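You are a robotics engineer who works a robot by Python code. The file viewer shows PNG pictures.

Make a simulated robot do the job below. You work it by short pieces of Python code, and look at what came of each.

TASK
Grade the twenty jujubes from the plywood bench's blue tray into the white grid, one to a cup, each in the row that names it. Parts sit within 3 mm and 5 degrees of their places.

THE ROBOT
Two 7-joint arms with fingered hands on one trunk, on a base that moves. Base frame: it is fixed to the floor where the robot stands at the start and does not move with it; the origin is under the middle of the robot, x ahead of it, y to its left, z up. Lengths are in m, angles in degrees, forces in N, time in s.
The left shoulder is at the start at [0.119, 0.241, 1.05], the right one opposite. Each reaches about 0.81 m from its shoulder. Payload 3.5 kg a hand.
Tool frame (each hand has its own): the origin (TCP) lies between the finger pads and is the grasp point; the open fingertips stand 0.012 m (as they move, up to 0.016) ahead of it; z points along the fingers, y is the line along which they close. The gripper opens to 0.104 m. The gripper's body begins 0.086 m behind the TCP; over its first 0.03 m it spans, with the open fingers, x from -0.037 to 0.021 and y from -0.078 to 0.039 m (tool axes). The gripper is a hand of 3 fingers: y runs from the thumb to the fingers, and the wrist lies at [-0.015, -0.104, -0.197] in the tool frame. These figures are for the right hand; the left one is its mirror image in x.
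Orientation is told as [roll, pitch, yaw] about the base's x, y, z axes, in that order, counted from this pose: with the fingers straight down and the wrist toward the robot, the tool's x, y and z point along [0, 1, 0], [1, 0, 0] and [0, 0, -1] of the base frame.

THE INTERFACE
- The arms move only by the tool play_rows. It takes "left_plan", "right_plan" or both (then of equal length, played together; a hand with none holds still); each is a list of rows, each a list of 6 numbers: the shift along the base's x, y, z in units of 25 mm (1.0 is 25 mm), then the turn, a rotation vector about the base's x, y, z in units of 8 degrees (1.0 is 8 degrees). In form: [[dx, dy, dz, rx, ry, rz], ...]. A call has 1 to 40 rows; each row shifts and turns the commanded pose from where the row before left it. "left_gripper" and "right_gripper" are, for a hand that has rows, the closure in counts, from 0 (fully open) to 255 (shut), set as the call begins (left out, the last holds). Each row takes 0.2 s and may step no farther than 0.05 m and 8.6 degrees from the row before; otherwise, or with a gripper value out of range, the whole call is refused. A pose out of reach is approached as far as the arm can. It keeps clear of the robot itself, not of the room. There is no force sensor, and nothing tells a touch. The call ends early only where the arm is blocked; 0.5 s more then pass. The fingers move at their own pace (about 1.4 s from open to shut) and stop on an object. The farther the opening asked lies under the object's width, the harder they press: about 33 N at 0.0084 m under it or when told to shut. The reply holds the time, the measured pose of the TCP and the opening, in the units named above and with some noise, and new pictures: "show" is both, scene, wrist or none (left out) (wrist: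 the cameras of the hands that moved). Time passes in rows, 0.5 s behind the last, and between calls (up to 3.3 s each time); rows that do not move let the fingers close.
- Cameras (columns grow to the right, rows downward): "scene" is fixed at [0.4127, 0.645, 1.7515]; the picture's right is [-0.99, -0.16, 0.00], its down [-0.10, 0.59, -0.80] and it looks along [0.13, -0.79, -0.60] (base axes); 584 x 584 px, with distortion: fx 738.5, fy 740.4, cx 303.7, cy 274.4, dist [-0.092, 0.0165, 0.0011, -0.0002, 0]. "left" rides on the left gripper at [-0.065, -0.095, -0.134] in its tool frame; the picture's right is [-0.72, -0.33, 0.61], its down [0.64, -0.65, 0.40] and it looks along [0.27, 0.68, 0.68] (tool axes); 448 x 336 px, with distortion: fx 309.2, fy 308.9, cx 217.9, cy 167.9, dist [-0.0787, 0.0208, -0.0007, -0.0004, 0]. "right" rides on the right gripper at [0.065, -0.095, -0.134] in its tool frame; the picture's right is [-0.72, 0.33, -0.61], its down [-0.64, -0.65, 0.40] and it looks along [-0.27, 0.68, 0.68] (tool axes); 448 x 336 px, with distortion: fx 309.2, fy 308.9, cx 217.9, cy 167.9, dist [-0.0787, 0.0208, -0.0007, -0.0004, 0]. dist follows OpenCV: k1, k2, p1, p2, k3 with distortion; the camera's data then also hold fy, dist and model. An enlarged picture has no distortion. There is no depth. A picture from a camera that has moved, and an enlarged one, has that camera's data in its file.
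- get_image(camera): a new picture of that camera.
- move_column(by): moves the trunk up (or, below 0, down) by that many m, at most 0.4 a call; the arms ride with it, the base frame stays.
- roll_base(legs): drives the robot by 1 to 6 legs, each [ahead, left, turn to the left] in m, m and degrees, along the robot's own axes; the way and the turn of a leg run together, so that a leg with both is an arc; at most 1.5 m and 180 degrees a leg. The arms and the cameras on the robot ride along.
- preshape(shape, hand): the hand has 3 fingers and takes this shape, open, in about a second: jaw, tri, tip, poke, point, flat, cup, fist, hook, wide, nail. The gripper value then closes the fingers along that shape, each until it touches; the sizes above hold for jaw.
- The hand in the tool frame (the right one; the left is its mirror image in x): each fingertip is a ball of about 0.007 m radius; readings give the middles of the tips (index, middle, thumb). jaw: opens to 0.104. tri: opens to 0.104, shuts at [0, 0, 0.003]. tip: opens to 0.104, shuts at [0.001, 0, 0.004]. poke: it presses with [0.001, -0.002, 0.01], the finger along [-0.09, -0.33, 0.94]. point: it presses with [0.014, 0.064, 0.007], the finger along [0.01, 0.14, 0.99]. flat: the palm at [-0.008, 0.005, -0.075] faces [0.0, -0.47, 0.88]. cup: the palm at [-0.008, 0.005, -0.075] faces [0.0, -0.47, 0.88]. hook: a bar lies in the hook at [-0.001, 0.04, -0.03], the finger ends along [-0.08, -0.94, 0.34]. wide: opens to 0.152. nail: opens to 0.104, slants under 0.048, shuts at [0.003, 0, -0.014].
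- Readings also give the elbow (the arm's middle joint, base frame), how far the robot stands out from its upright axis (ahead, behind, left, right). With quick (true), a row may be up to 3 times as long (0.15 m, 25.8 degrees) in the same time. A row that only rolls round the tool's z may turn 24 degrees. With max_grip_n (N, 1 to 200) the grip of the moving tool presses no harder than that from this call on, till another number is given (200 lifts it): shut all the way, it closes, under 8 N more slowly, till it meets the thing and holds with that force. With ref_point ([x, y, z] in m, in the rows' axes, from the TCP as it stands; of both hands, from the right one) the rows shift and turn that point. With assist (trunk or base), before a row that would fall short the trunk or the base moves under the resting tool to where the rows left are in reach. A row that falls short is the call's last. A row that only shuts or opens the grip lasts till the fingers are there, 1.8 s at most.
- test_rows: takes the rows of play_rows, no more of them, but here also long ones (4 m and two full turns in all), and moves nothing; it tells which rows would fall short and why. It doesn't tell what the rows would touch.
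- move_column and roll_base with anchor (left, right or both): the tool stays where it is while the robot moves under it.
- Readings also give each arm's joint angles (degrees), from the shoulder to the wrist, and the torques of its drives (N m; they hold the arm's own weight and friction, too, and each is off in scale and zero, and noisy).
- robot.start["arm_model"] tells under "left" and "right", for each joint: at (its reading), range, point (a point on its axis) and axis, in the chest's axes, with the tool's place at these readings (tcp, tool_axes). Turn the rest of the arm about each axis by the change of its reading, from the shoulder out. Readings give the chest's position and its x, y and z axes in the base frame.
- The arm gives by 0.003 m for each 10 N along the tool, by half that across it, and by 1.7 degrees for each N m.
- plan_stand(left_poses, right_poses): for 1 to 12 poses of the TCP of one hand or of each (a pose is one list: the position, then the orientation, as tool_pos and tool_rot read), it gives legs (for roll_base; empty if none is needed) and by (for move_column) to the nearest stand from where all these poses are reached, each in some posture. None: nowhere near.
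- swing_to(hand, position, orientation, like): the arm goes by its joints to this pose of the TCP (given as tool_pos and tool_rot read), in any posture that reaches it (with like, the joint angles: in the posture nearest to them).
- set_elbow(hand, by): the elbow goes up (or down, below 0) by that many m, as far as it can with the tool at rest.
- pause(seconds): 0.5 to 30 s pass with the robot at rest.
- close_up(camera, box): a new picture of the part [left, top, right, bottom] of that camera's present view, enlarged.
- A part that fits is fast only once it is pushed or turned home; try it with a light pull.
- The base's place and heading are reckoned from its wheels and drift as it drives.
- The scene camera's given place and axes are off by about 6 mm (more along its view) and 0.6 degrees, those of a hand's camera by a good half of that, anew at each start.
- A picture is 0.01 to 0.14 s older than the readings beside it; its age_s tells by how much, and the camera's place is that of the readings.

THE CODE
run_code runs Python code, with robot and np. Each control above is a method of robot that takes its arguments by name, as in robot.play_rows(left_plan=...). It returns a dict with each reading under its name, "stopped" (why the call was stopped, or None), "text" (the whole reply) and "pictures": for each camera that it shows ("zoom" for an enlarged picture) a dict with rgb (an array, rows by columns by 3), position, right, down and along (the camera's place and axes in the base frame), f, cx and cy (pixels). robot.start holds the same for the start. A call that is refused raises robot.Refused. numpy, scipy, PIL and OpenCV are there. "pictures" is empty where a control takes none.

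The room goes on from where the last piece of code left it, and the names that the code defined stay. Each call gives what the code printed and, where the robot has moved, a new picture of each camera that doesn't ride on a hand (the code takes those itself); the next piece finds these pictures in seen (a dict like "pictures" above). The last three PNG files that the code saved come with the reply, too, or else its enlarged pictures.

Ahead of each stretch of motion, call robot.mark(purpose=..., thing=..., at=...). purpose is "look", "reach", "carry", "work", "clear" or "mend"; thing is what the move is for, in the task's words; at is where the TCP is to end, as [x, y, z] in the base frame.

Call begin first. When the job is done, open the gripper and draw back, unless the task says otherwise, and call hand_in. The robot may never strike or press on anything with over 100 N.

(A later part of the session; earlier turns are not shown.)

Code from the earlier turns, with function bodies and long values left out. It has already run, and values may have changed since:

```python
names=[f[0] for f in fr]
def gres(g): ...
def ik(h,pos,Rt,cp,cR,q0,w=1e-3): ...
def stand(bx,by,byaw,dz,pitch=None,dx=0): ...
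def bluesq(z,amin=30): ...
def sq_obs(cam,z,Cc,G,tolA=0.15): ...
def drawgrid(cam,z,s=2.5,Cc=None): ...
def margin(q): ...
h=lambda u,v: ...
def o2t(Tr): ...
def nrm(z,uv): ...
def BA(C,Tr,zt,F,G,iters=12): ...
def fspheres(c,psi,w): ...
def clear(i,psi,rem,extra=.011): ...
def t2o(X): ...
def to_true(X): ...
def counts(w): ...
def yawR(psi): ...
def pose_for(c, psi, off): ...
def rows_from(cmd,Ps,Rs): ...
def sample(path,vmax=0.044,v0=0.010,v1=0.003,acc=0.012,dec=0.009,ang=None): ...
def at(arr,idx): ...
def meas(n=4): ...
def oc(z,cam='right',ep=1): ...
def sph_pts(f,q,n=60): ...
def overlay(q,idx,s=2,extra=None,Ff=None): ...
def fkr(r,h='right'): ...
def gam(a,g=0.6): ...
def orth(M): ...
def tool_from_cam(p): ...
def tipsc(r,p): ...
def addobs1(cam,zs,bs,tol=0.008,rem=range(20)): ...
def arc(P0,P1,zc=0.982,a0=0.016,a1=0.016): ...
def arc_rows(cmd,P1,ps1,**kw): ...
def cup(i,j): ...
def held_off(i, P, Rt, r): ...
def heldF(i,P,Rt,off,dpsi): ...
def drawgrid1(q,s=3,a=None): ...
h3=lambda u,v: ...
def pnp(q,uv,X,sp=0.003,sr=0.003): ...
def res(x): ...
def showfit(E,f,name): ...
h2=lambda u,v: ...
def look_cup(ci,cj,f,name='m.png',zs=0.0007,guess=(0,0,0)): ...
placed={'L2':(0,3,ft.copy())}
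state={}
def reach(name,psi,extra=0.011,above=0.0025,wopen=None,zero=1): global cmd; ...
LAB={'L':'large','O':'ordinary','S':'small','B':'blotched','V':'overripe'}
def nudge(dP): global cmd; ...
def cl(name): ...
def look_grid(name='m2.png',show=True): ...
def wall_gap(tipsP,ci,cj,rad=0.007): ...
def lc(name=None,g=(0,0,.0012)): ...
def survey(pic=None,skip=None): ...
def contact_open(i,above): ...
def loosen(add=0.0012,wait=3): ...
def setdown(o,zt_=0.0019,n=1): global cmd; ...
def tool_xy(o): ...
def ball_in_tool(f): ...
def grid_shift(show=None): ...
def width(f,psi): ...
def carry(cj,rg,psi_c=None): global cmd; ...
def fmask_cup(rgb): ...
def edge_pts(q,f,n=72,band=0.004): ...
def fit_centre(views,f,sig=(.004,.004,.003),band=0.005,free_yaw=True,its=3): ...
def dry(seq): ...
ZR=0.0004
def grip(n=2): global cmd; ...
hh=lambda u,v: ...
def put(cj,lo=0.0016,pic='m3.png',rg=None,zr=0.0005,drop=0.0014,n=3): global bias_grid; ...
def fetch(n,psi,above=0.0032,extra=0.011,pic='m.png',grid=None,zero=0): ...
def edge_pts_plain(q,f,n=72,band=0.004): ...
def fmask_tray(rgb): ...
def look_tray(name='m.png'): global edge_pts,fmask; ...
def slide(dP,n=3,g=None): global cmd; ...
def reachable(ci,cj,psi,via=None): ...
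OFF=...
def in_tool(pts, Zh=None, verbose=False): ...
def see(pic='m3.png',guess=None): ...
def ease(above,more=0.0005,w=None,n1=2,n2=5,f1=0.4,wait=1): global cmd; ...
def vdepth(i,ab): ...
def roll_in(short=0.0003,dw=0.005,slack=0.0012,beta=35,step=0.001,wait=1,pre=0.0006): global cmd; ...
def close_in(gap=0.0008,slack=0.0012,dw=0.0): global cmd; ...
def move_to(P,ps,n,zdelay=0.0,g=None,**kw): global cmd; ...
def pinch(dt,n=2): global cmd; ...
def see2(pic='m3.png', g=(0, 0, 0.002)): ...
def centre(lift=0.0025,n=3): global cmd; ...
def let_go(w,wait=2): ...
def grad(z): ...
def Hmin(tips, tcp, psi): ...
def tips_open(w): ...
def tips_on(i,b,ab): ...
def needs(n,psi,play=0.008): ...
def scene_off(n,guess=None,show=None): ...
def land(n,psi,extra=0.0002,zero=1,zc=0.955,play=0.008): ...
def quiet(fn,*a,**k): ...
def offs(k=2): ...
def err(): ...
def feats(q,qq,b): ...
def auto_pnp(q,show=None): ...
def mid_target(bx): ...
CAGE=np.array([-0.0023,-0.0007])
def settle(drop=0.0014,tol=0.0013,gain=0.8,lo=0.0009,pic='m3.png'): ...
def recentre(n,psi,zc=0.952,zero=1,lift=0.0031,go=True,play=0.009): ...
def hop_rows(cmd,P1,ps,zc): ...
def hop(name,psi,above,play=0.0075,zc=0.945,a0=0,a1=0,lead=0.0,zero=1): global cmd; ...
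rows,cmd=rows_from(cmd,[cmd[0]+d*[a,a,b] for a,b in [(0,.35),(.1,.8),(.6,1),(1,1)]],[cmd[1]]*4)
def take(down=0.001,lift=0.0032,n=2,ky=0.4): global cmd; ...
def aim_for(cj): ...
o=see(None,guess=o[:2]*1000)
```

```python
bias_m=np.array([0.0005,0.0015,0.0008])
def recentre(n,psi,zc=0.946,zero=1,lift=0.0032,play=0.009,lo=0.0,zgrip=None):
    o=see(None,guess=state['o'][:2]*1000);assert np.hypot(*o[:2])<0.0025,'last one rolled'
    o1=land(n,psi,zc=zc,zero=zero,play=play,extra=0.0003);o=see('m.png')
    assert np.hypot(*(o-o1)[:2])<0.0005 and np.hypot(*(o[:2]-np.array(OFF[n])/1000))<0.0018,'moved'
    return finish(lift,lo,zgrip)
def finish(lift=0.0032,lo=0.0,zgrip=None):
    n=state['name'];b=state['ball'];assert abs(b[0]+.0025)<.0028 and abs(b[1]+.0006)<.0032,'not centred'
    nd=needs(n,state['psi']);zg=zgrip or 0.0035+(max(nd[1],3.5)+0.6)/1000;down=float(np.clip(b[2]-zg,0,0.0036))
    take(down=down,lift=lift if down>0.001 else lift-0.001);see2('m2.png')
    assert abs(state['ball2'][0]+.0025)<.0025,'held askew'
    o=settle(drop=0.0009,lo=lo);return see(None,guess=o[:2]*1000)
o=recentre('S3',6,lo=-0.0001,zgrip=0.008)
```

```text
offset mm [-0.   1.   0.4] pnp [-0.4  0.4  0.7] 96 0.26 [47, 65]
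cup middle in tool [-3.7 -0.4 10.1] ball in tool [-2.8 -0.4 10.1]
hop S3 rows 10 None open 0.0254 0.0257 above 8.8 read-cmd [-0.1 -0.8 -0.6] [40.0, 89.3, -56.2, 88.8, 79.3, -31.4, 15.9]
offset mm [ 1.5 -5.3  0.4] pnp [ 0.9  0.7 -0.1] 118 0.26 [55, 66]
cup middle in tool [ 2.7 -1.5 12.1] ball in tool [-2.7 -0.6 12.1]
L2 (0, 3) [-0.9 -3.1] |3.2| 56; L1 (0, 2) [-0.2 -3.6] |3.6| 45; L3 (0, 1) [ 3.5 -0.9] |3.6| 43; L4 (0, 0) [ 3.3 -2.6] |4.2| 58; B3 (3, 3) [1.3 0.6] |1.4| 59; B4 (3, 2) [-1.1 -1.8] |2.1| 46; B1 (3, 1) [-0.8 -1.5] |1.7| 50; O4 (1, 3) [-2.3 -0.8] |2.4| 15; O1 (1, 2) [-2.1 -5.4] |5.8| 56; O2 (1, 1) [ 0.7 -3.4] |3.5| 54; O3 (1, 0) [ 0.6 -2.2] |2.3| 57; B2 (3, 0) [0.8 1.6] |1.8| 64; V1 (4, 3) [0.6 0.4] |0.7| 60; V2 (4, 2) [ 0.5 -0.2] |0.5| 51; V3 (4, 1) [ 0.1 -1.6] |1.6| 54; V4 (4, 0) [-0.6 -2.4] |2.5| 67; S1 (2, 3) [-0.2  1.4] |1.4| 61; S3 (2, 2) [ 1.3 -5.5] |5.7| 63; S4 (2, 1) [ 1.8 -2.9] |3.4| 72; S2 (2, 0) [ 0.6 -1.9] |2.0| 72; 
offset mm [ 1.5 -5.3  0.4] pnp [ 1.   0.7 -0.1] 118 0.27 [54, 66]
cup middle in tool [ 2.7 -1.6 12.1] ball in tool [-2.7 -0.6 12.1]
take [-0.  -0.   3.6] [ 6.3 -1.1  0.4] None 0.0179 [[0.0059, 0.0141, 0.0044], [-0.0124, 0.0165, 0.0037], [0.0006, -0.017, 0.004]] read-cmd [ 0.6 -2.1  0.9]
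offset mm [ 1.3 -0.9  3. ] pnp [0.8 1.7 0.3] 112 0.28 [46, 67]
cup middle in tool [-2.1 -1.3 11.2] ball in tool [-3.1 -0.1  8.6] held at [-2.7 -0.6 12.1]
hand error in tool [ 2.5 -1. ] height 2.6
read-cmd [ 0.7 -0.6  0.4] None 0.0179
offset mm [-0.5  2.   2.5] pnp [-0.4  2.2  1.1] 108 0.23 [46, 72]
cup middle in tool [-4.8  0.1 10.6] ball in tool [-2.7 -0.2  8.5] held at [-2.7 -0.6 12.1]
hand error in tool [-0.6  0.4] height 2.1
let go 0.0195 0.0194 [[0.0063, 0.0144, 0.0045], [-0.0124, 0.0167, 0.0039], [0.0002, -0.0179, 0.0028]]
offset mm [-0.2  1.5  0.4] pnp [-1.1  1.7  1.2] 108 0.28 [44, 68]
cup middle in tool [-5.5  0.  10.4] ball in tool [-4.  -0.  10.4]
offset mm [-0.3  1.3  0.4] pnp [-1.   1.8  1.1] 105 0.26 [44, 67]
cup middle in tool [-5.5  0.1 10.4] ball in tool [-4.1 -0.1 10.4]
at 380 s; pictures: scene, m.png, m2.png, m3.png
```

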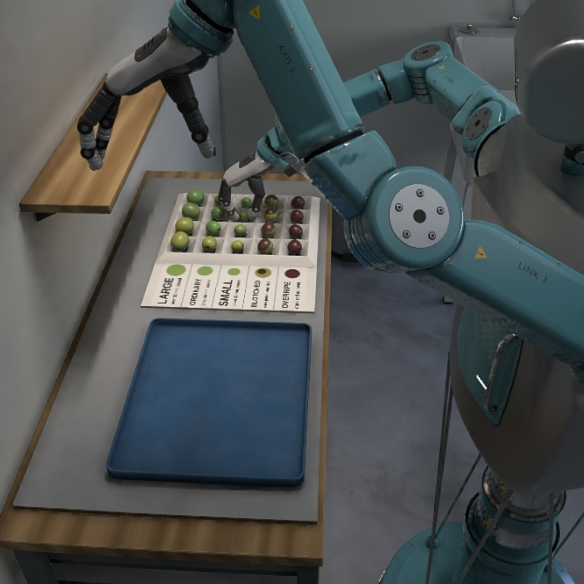

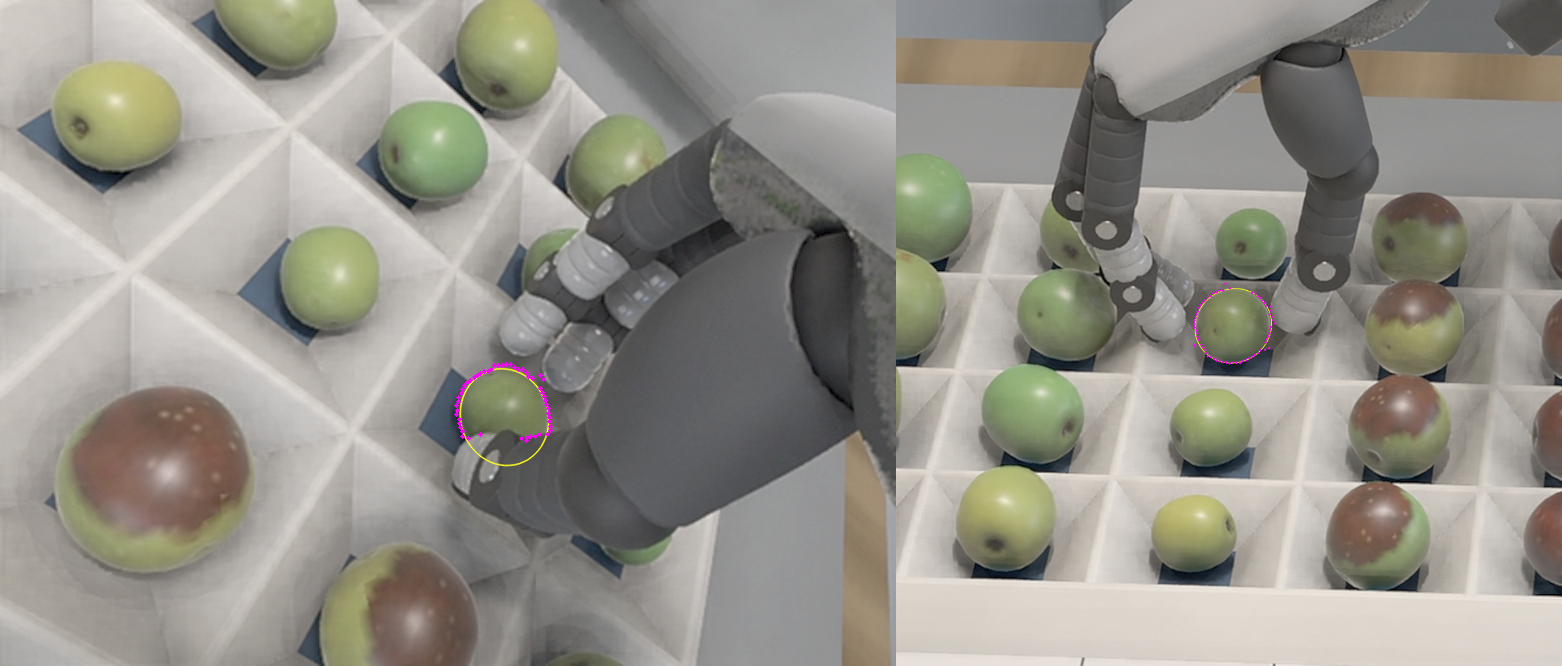

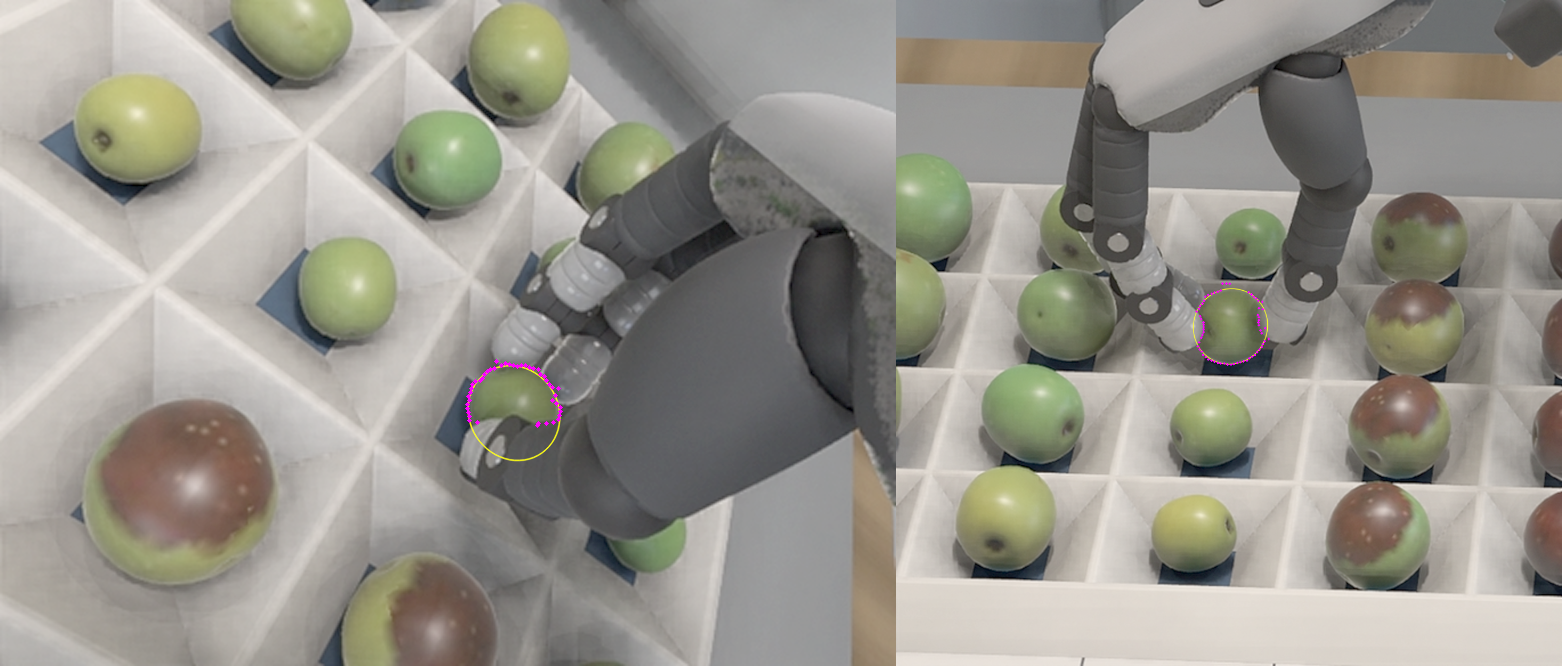

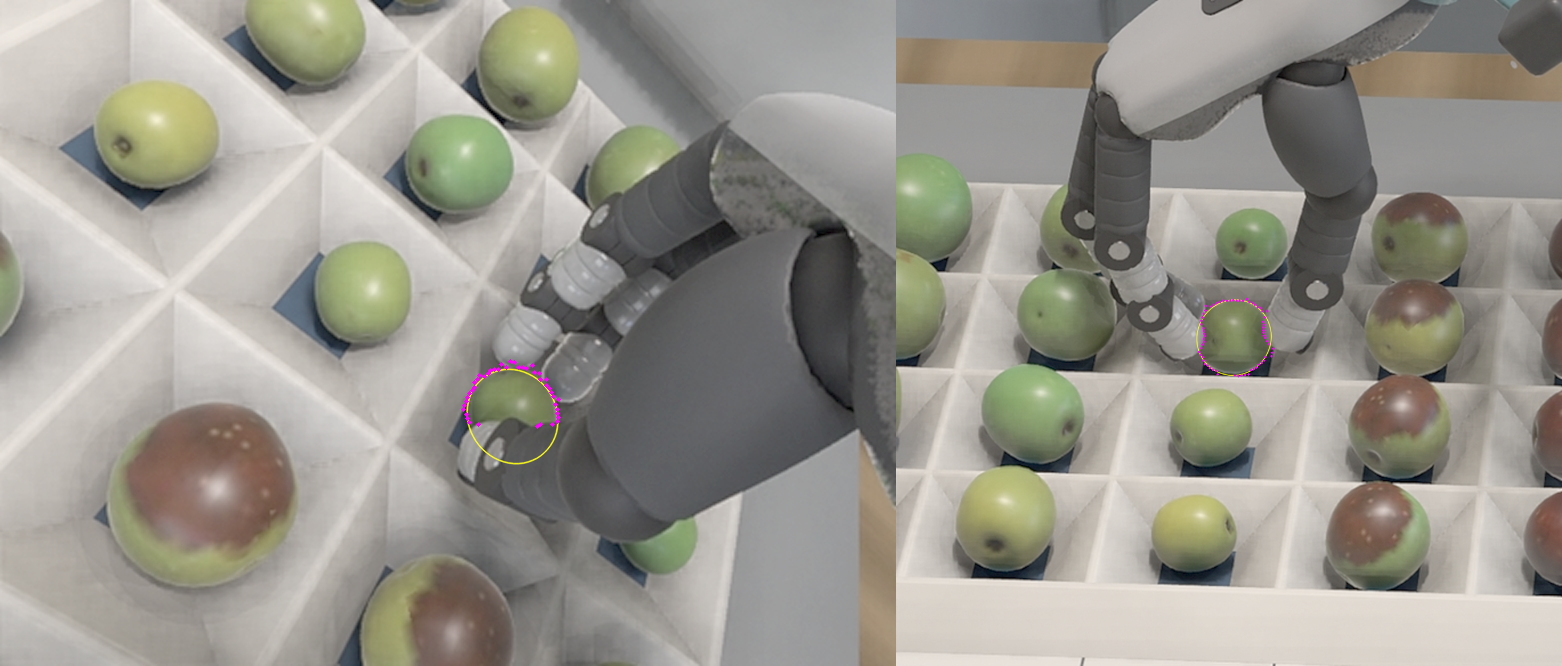

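```python
o=recentre('S4',6,lo=-0.0001,zgrip=0.008)
```

```text
offset mm [-0.2  1.5  0.4] pnp [-1.   1.8  1.1] 105 0.27 [45, 67]
cup middle in tool [-5.5  0.1 10.4] ball in tool [-4.   0.  10.4]
hop S4 rows 10 None open 0.0248 0.0253 above 9.3 read-cmd [ 0.6 -0.   0.7] [40.0, 87.3, -54.2, 98.7, 63.2, -37.2, 34.1]
offset mm [ 1.9 -3.1  0.4] pnp [0.7 0.9 0.7] 100 0.34 [48, 72]
cup middle in tool [ 0.2 -2.9 14.4] ball in tool [-3.2 -1.3 14.4]
L2 (0, 3) [-0.9 -3.2] |3.3| 56; L1 (0, 2) [-0.1 -3.4] |3.4| 44; L3 (0, 1) [ 3.5 -0.7] |3.6| 44; L4 (0, 0) [ 3.4 -2.5] |4.2| 58; B3 (3, 3) [1.3 0.6] |1.4| 59; B4 (3, 2) [-1.1 -1.9] |2.2| 47; B1 (3, 1) [-1.  -1.5] |1.8| 45; O4 (1, 3) [0. 0.] |0.0| 0; O1 (1, 2) [-1.8 -5.6] |5.9| 10; O2 (1, 1) [ 0.4 -3.5] |3.6| 57; O3 (1, 0) [ 0.6 -2.2] |2.3| 57; B2 (3, 0) [0.8 1.6] |1.8| 64; V1 (4, 3) [0.6 0.3] |0.6| 61; V2 (4, 2) [ 0.6 -0.3] |0.7| 50; V3 (4, 1) [ 0.1 -1.6] |1.6| 54; V4 (4, 0) [-0.5 -2.6] |2.6| 66; S1 (2, 3) [0. 2.] |2.0| 56; S3 (2, 2) [-0.5  1.9] |2.0| 64; S4 (2, 1) [ 1.8 -3.1] |3.6| 67; S2 (2, 0) [ 0.6 -1.9] |2.0| 72; 
offset mm [ 1.9 -3.2  0.4] pnp [0.7 0.9 0.8] 96 0.33 [48, 72]
cup middle in tool [ 0.2 -2.9 14.4] ball in tool [-3.2 -1.3 14.4]
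take [-0.  -0.   3.6] [ 4.1 -2.4  0.4] None 0.0163 [[0.0057, 0.0123, 0.0038], [-0.0114, 0.0146, 0.0045], [0.0001, -0.0171, 0.0031]] read-cmd [ 0.2 -0.3  1.6]
offset mm [-0.3  0.6  3.4] pnp [-0.3  1.1  0.4] 91 0.34 [41, 71]
cup middle in tool [-4.1 -0.5 13.4] ball in tool [-3.4 -0.7 10.3] held at [-3.2 -1.3 14.4]
hand error in tool [ 0.8 -0.2] height 3.0
read-cmd [-1.1  0.1  0.2] None 0.0163
offset mm [-1.8  1.1  1.2] pnp [0.1 0.9 0.8] 87 0.33 [43, 72]
cup middle in tool [-4.4  0.9 11.1] ball in tool [-3.1 -0.8 10.3] held at [-3.2 -1.3 14.4]
hand error in tool [0.2 1.2] height 0.8
let go 0.0183 0.0181 [[0.006, 0.0135, 0.0039], [-0.0111, 0.0146, 0.004], [0.0012, -0.0179, 0.003]]
offset mm [-1.3  1.5  0.4] pnp [-0.1  0.8  1.2] 82 0.3 [47, 72]
cup middle in tool [-4.6  0.5 11. ] ball in tool [-3.  -0.7 11. ]
offset mm [-1.3  1.4  0.4] pnp [-0.1  0.7  1.2] 85 0.31 [46, 72]
cup middle in tool [-4.6  0.5 10.9] ball in tool [-3.1 -0.6 10.9]
at 386 s; pictures: scene, m.png, m2.png, m3.png
```

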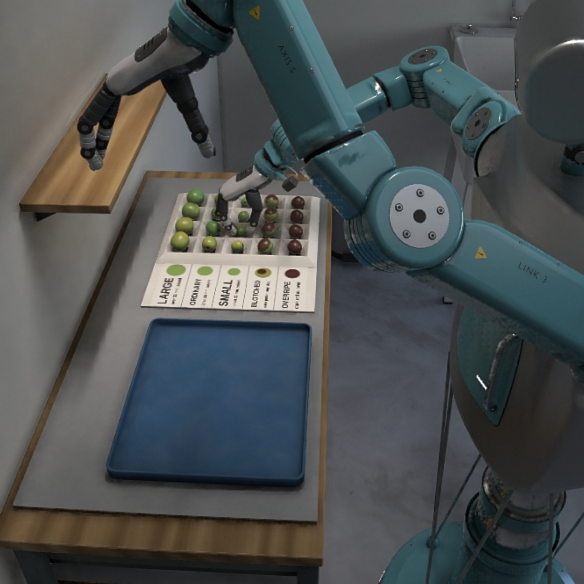

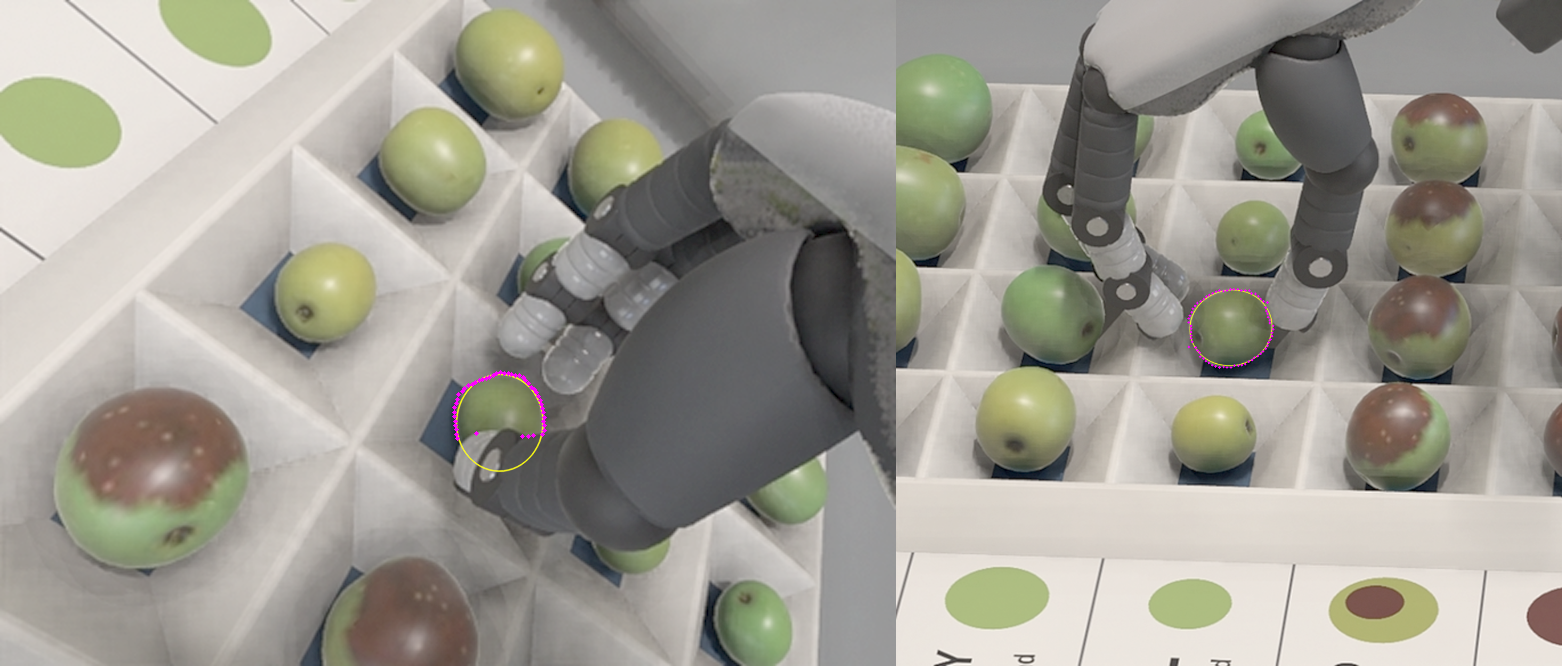

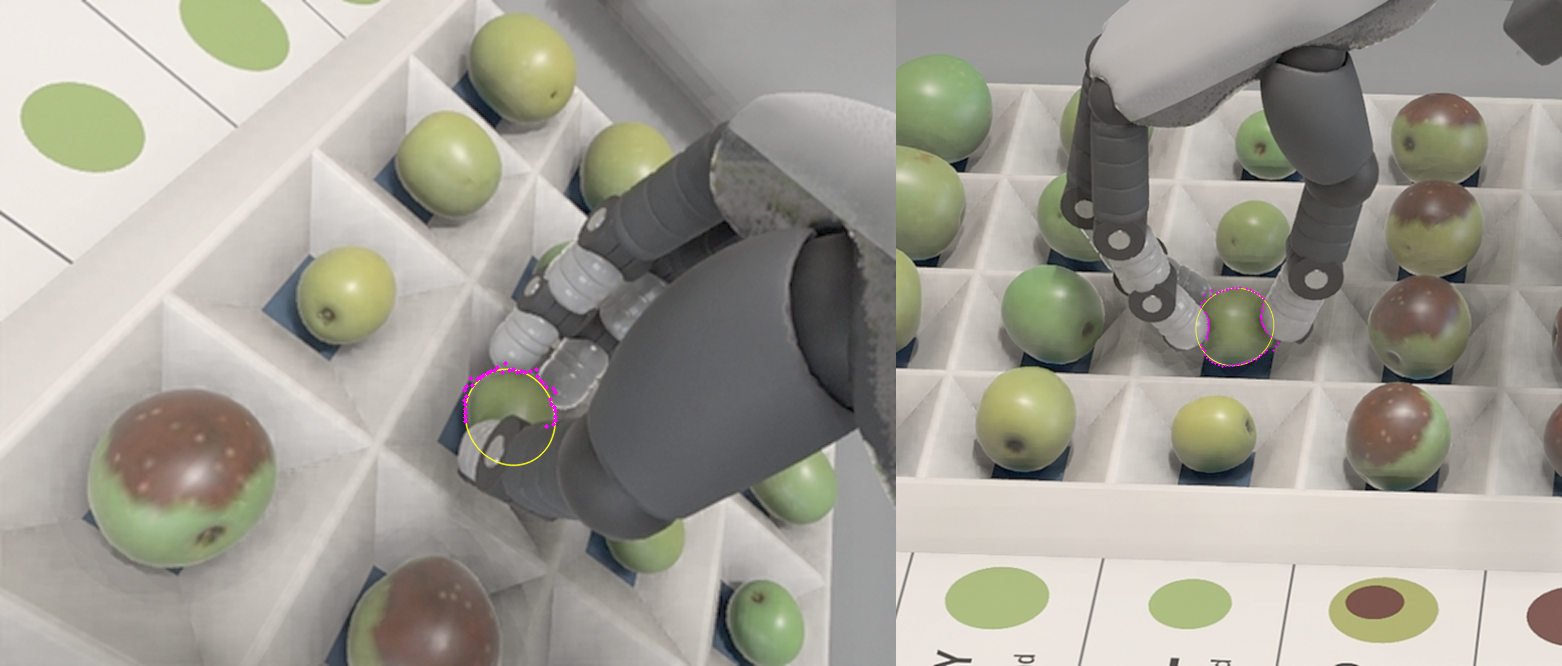

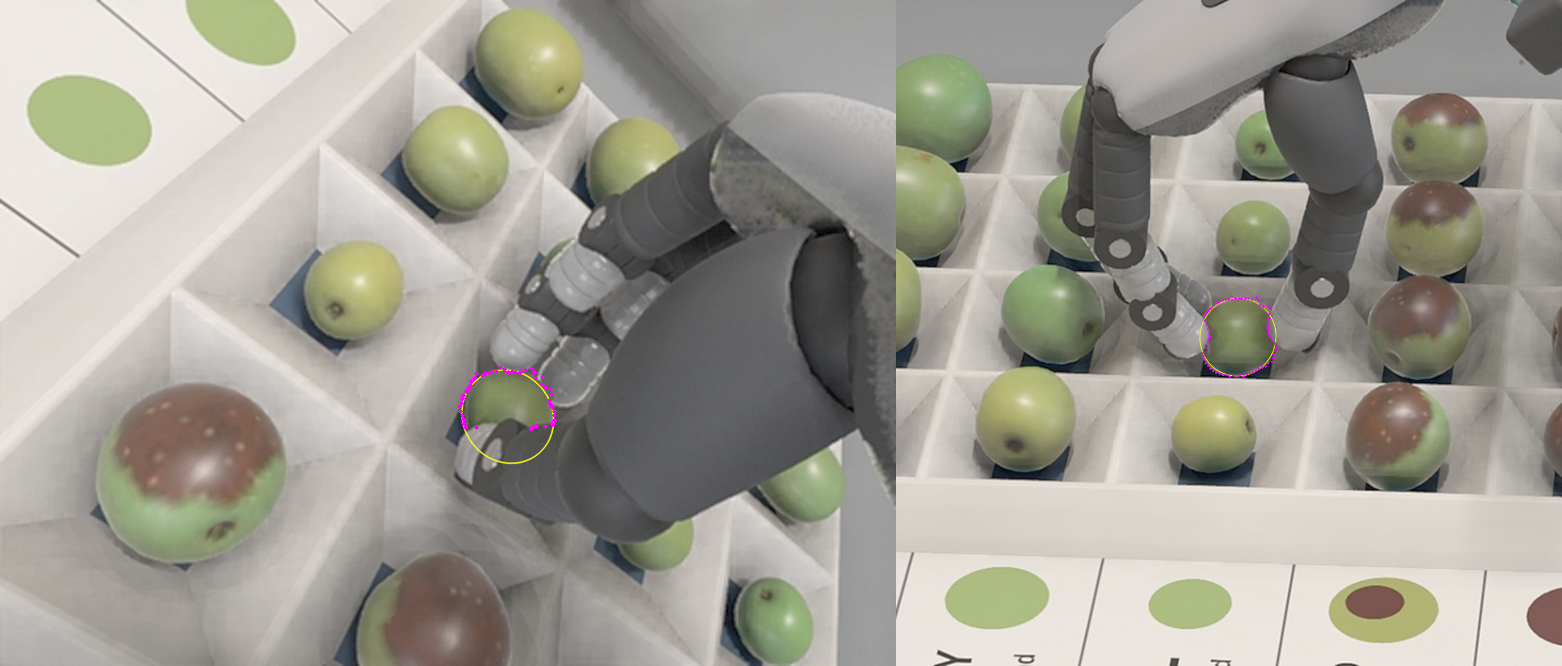

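```python
def hop(name,psi,above,play=0.0075,zc=0.945,a0=0,a1=0,lead=0.0,zero=1):
    global cmd
    ci,cj,f=placed[name];i=names.index(name)
    ball=cup(ci,cj)+[OFF[name][0]/1000,OFF[name][1]/1000,f[5]+ZR]
    w=contact_open(i,above)+play-0.0007
    P,ps=pose_for(ball,psi,[CAGE[0],CAGE[1]-lead,0.0035+above])
    up=np.array([0,0,0.002*zero]);rows,c,Ps=hop_rows((cmd[0]+up,cmd[1]),P+bias_m,ps,zc);rows=[[0.,0.,0.08,0.,0.,0.]]*zero+rows
    tx=robot.test_rows(right_plan=rows)['text'];assert 'every row is in reach' in tx,tx
    robot.mark(purpose='mend',thing=LAB[name[0]]+' jujube that rolled off the middle of its cup',at=[float(x) for x in P])
    r=robot.play_rows(right_plan=rows,right_gripper=counts(w),show='wrist');cmd=c
    state.update(name=name,i=i,psi=psi,r=r,cup=(ci,cj),f=f,above=above,w=w)
    print('hop',name,'rows',len(rows),r['stopped'],'open',round(w,4),r['right_grip_width'],'above',round(above*1000,1),'read-cmd',np.round((np.array(r['right_tool_pos'])-c[0])*1000,1),r['right_joint angles'])
    return r
def aim_for(cj): return np.array([0.0,0.0005,0])
OFF.update(O2=(.7,-3.4),O1=(-2.0,-5.2),O4=(-1.8,-3.0))
bias_m=np.array([0.0002,0.001,0.0002])
o=recentre('O2',-18,zc=0.948,lo=0.0001,lift=0.0028)
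```

```text
offset mm [-1.3  1.4  0.4] pnp [-0.1  0.7  1.2] 84 0.3 [47, 72]
cup middle in tool [-4.6  0.4 10.9] ball in tool [-3.1 -0.8 10.8]
hop O2 rows 10 None open 0.0336 0.0341 above 7.4 read-cmd [-0.  -2.1  1.8] [45.8, 72.4, -48.9, 90.1, 45.8, -59.1, 57.4]
offset mm [ 1.1 -3.5  0.4] pnp [-1.4  0.3  0.2] 67 0.28 [69, 59]
cup middle in tool [ 1.1 -1.6 11.5] ball in tool [-1.9  0.6 11.4]
L2 (0, 3) [-1.  -2.5] |2.7| 13; L1 (0, 2) [ 1.3 -2.9] |3.1| 20; L3 (0, 1) [ 3.3 -1.2] |3.5| 45; L4 (0, 0) [ 3.3 -2.6] |4.2| 58; B3 (3, 3) [1.4 0.6] |1.5| 59; B4 (3, 2) [-1.  -1.9] |2.2| 48; B1 (3, 1) [-0.8 -1.4] |1.7| 48; O4 (1, 3) [0. 0.] |0.0| 0; O1 (1, 2) [ 1.4 -6. ] |6.2| 61; O2 (1, 1) [ 0.9 -3.1] |3.3| 54; O3 (1, 0) [ 0.6 -2.2] |2.2| 56; B2 (3, 0) [0.8 1.6] |1.8| 64; V1 (4, 3) [0.6 0.3] |0.6| 61; V2 (4, 2) [ 0.5 -0.1] |0.5| 51; V3 (4, 1) [ 0.1 -1.5] |1.5| 54; V4 (4, 0) [-0.6 -2.7] |2.8| 66; S1 (2, 3) [-0.2  1.4] |1.4| 67; S3 (2, 2) [-0.4  1.6] |1.7| 68; S4 (2, 1) [-1.6  1.6] |2.2| 68; S2 (2, 0) [ 0.5 -1.7] |1.8| 72; 
offset mm [ 1.1 -3.5  0.4] pnp [-1.6  0.5  0.1] 64 0.32 [68, 58]
cup middle in tool [ 1.1 -1.5 11.5] ball in tool [-2.   0.6 11.5]
take [0.  0.  3.2] [ 3.4 -1.4  0.4] None 0.0226 [[0.0049, 0.0184, 0.0042], [-0.0109, 0.0172, 0.0046], [0.0006, -0.02, 0.0024]] read-cmd [-0.9 -0.  -0.3]
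offset mm [-0.4  1.4  0.1] pnp [-0.7  1.6  0.2] 56 0.28 [49, 49]
cup middle in tool [-2.7  0.1  9.8] ball in tool [-1.5 -0.6 10.1] held at [-2.   0.6 11.5]
hand error in tool [-0.7  0.2] height -0.3
let go 0.0252 0.0244 [[0.005, 0.0187, 0.004], [-0.0118, 0.0186, 0.0039], [0.0004, -0.0205, 0.0029]]
offset mm [-0.3  1.9  0.4] pnp [-0.9  1.6 -0. ] 58 0.29 [52, 50]
cup middle in tool [-3.3  0.1 10. ] ball in tool [-1.6 -0.7 10. ]
offset mm [-0.3  2.   0.4] pnp [-0.9  1.4  0. ] 59 0.33 [52, 50]
cup middle in tool [-3.3  0.1 10. ] ball in tool [-1.5 -0.8 10. ]
at 391 s; pictures: scene, m.png, m2.png, m3.png
```

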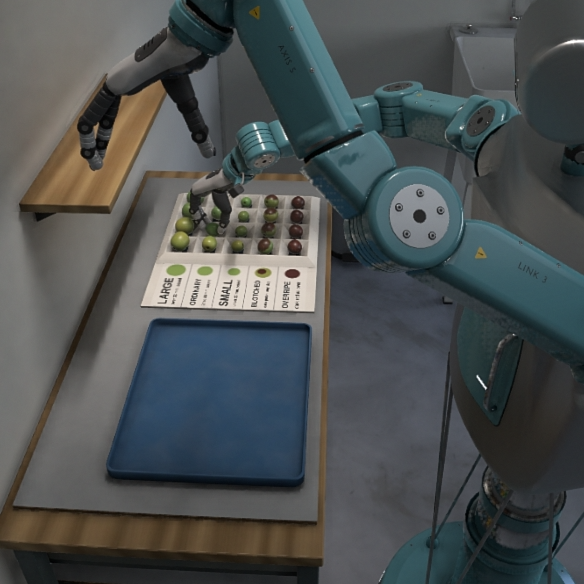

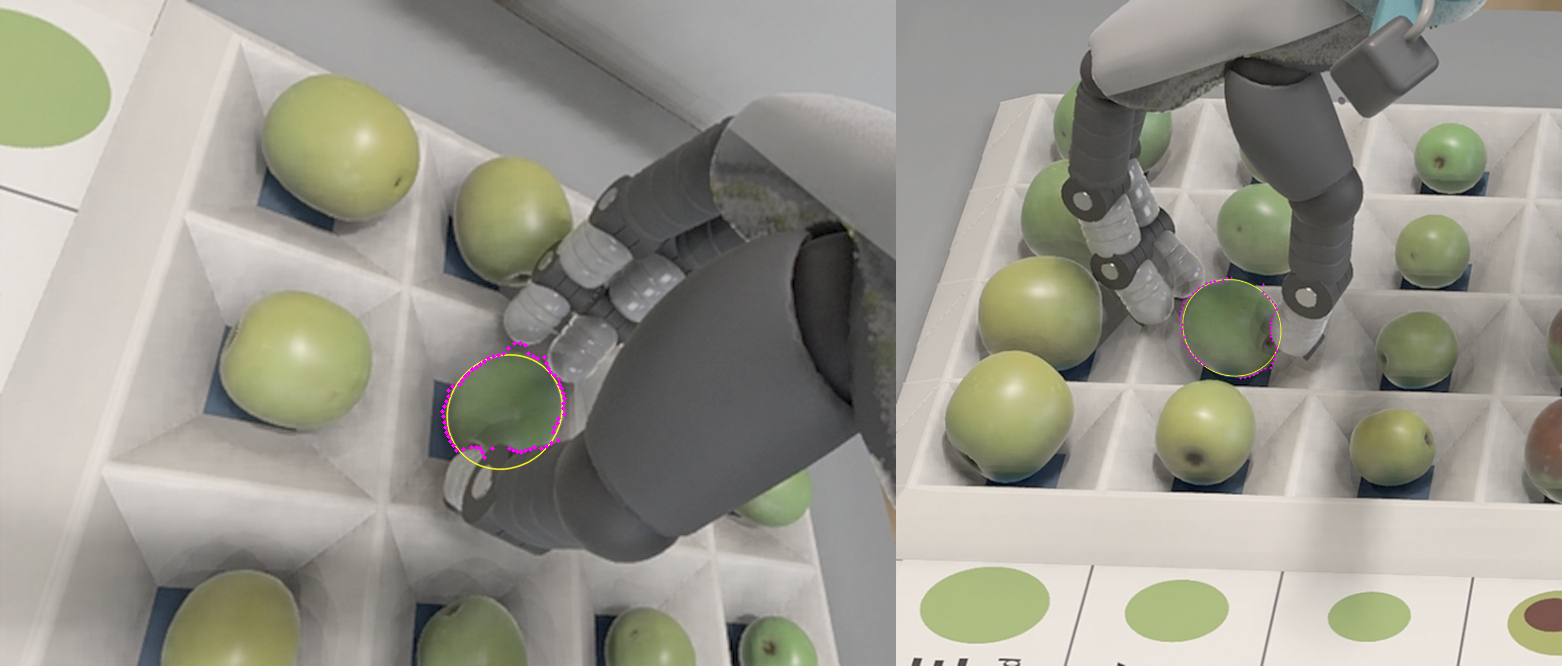

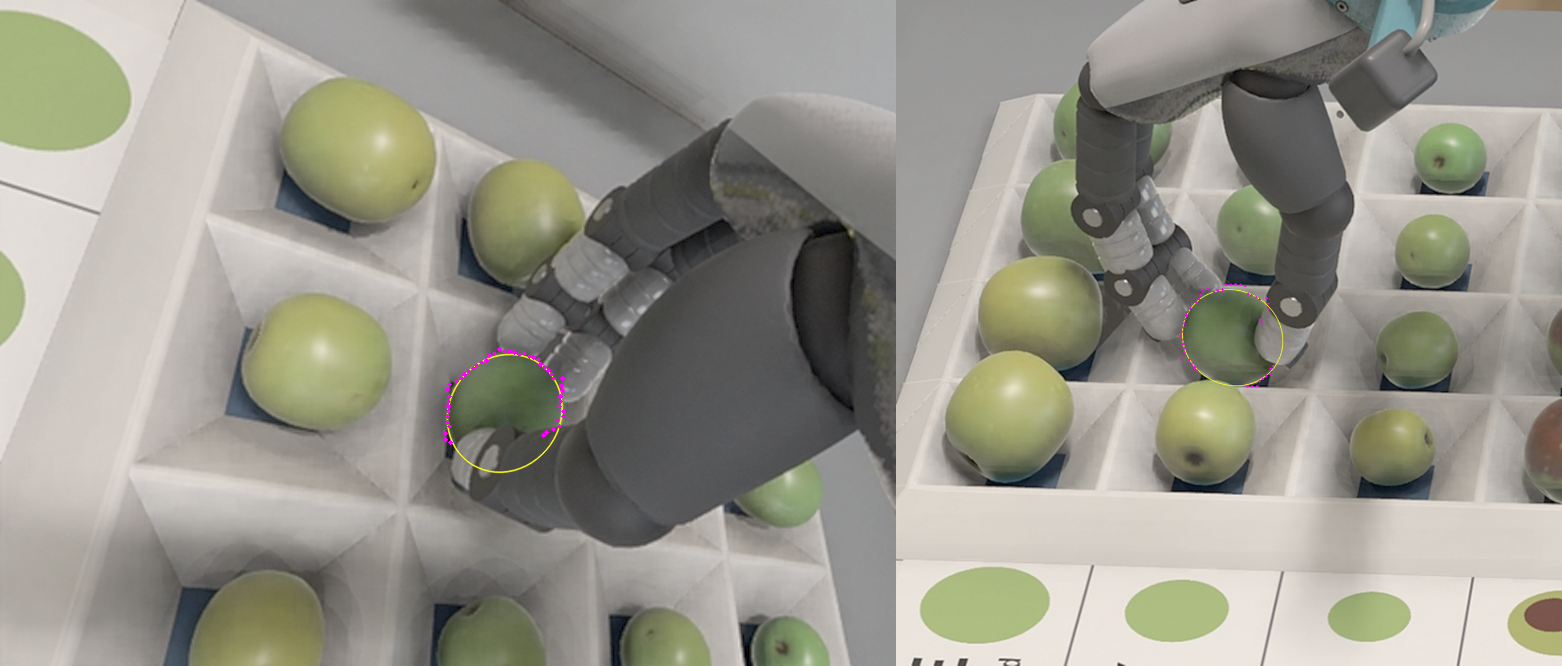

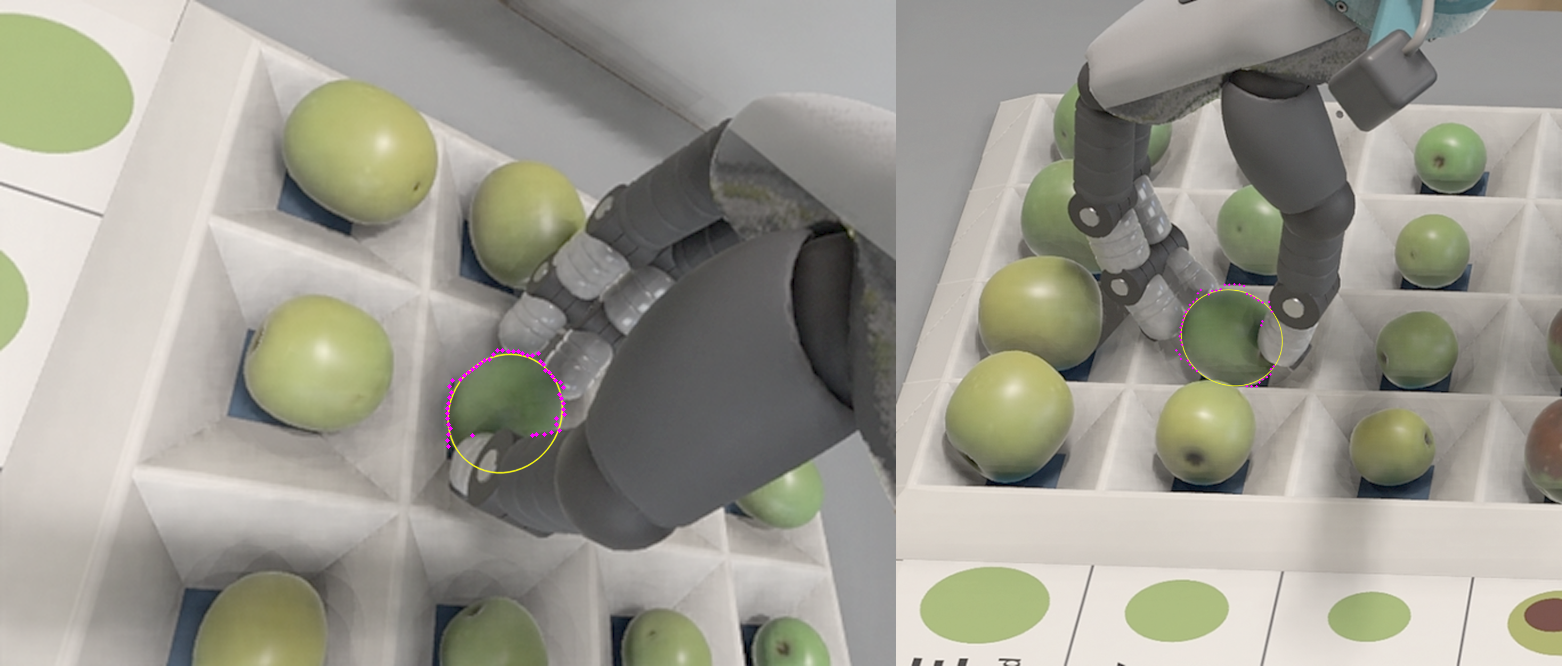

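```python
def aim_for(cj): return np.array([0.0,0.0002,0])
bias_m=np.array([0.0005,0.0015,-0.0002])
o=recentre('O1',-18,zc=0.948,lo=0.0005,lift=0.0034)
```

```text
offset mm [-0.2  1.9  0.4] pnp [-1.   1.5 -0. ] 58 0.32 [52, 50]
cup middle in tool [-3.3  0.2 10.1] ball in tool [-1.6 -0.6 10.1]
hop O1 rows 10 None open 0.0342 0.0349 above 6.8 read-cmd [ 0.2 -2.6  1.8] [43.7, 75.3, -47.1, 81.9, 52.6, -51.8, 47.8]
offset mm [-0.6 -4.6  0.4] pnp [-0.4  0.2  0.5] 70 0.25 [69, 64]
cup middle in tool [ 4.  -1.  10.3] ball in tool [-0.6 -0.2 10.3]
L2 (0, 3) [-1.9  0.6] |2.0| 21; L1 (0, 2) [-0.2 -3.8] |3.8| 48; L3 (0, 1) [ 3.4 -0.9] |3.5| 43; L4 (0, 0) [ 3.3 -2.5] |4.2| 58; B3 (3, 3) [1.3 0.6] |1.5| 59; B4 (3, 2) [-1.  -1.9] |2.1| 47; B1 (3, 1) [-0.7 -1.5] |1.7| 50; O4 (1, 3) [-1.8 -2.8] |3.4| 59; O1 (1, 2) [-1.5 -4.8] |5.1| 57; O2 (1, 1) [-0.3  2.1] |2.1| 59; O3 (1, 0) [ 0.6 -1.9] |2.0| 55; B2 (3, 0) [0.8 1.6] |1.7| 64; V1 (4, 3) [0.5 0.3] |0.6| 61; V2 (4, 2) [ 0.5 -0.3] |0.6| 51; V3 (4, 1) [ 0.1 -1.6] |1.6| 54; V4 (4, 0) [-0.6 -2.7] |2.8| 66; S1 (2, 3) [-0.2  1.2] |1.3| 67; S3 (2, 2) [-0.3  1.7] |1.7| 67; S4 (2, 1) [-1.5  1.3] |2.0| 68; S2 (2, 0) [ 0.6 -2.1] |2.2| 72; 
offset mm [-0.5 -4.6  0.4] pnp [-0.6  0.4  0.5] 67 0.27 [67, 63]
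cup middle in tool [ 4.  -1.  10.3] ball in tool [-0.5 -0.2 10.3]
take [1.4 0.  2.4] [ 6.  -0.9 -1. ] None 0.0249 [[0.0064, 0.0183, 0.004], [-0.0112, 0.0187, 0.004], [0.0003, -0.0208, 0.0026]] read-cmd [-0.5 -1.5 -0.9]
offset mm [-1.2  1.9  2.5] pnp [-0.3  0.6  1.8] 62 0.29 [58, 56]
cup middle in tool [-2.3  0.9  9.1] ball in tool [-0.9 -0.8  7. ] held at [-0.5 -0.2 10.3]
hand error in tool [-1.2  1. ] height 2.0
read-cmd [ 0.7 -1.1 -0.2] None 0.0249
offset mm [-2.1  0.4  2.2] pnp [-0.5  0.   0.8] 62 0.28 [52, 47]
cup middle in tool [-1.6  1.   8.9] ball in tool [-1.8 -1.1  7.1] held at [-0.5 -0.2 10.3]
hand error in tool [0.4 1.2] height 1.8
let go 0.0273 0.0263 [[0.0057, 0.0201, 0.0042], [-0.0112, 0.0197, 0.0042], [0.0004, -0.0225, 0.0029]]
offset mm [-0.7  0.5  0.4] pnp [-0.6  0.5  1.3] 59 0.29 [61, 55]
cup middle in tool [-1.3  1.1  8.1] ball in tool [-1.1  0.3  8.1]
offset mm [-0.8  0.5  0.4] pnp [-0.6  0.7  1.3] 58 0.28 [62, 55]
cup middle in tool [-1.4  1.1  8.2] ball in tool [-1.2  0.2  8.2]
at 397 s; pictures: scene, m.png, m2.png, m3.png
```

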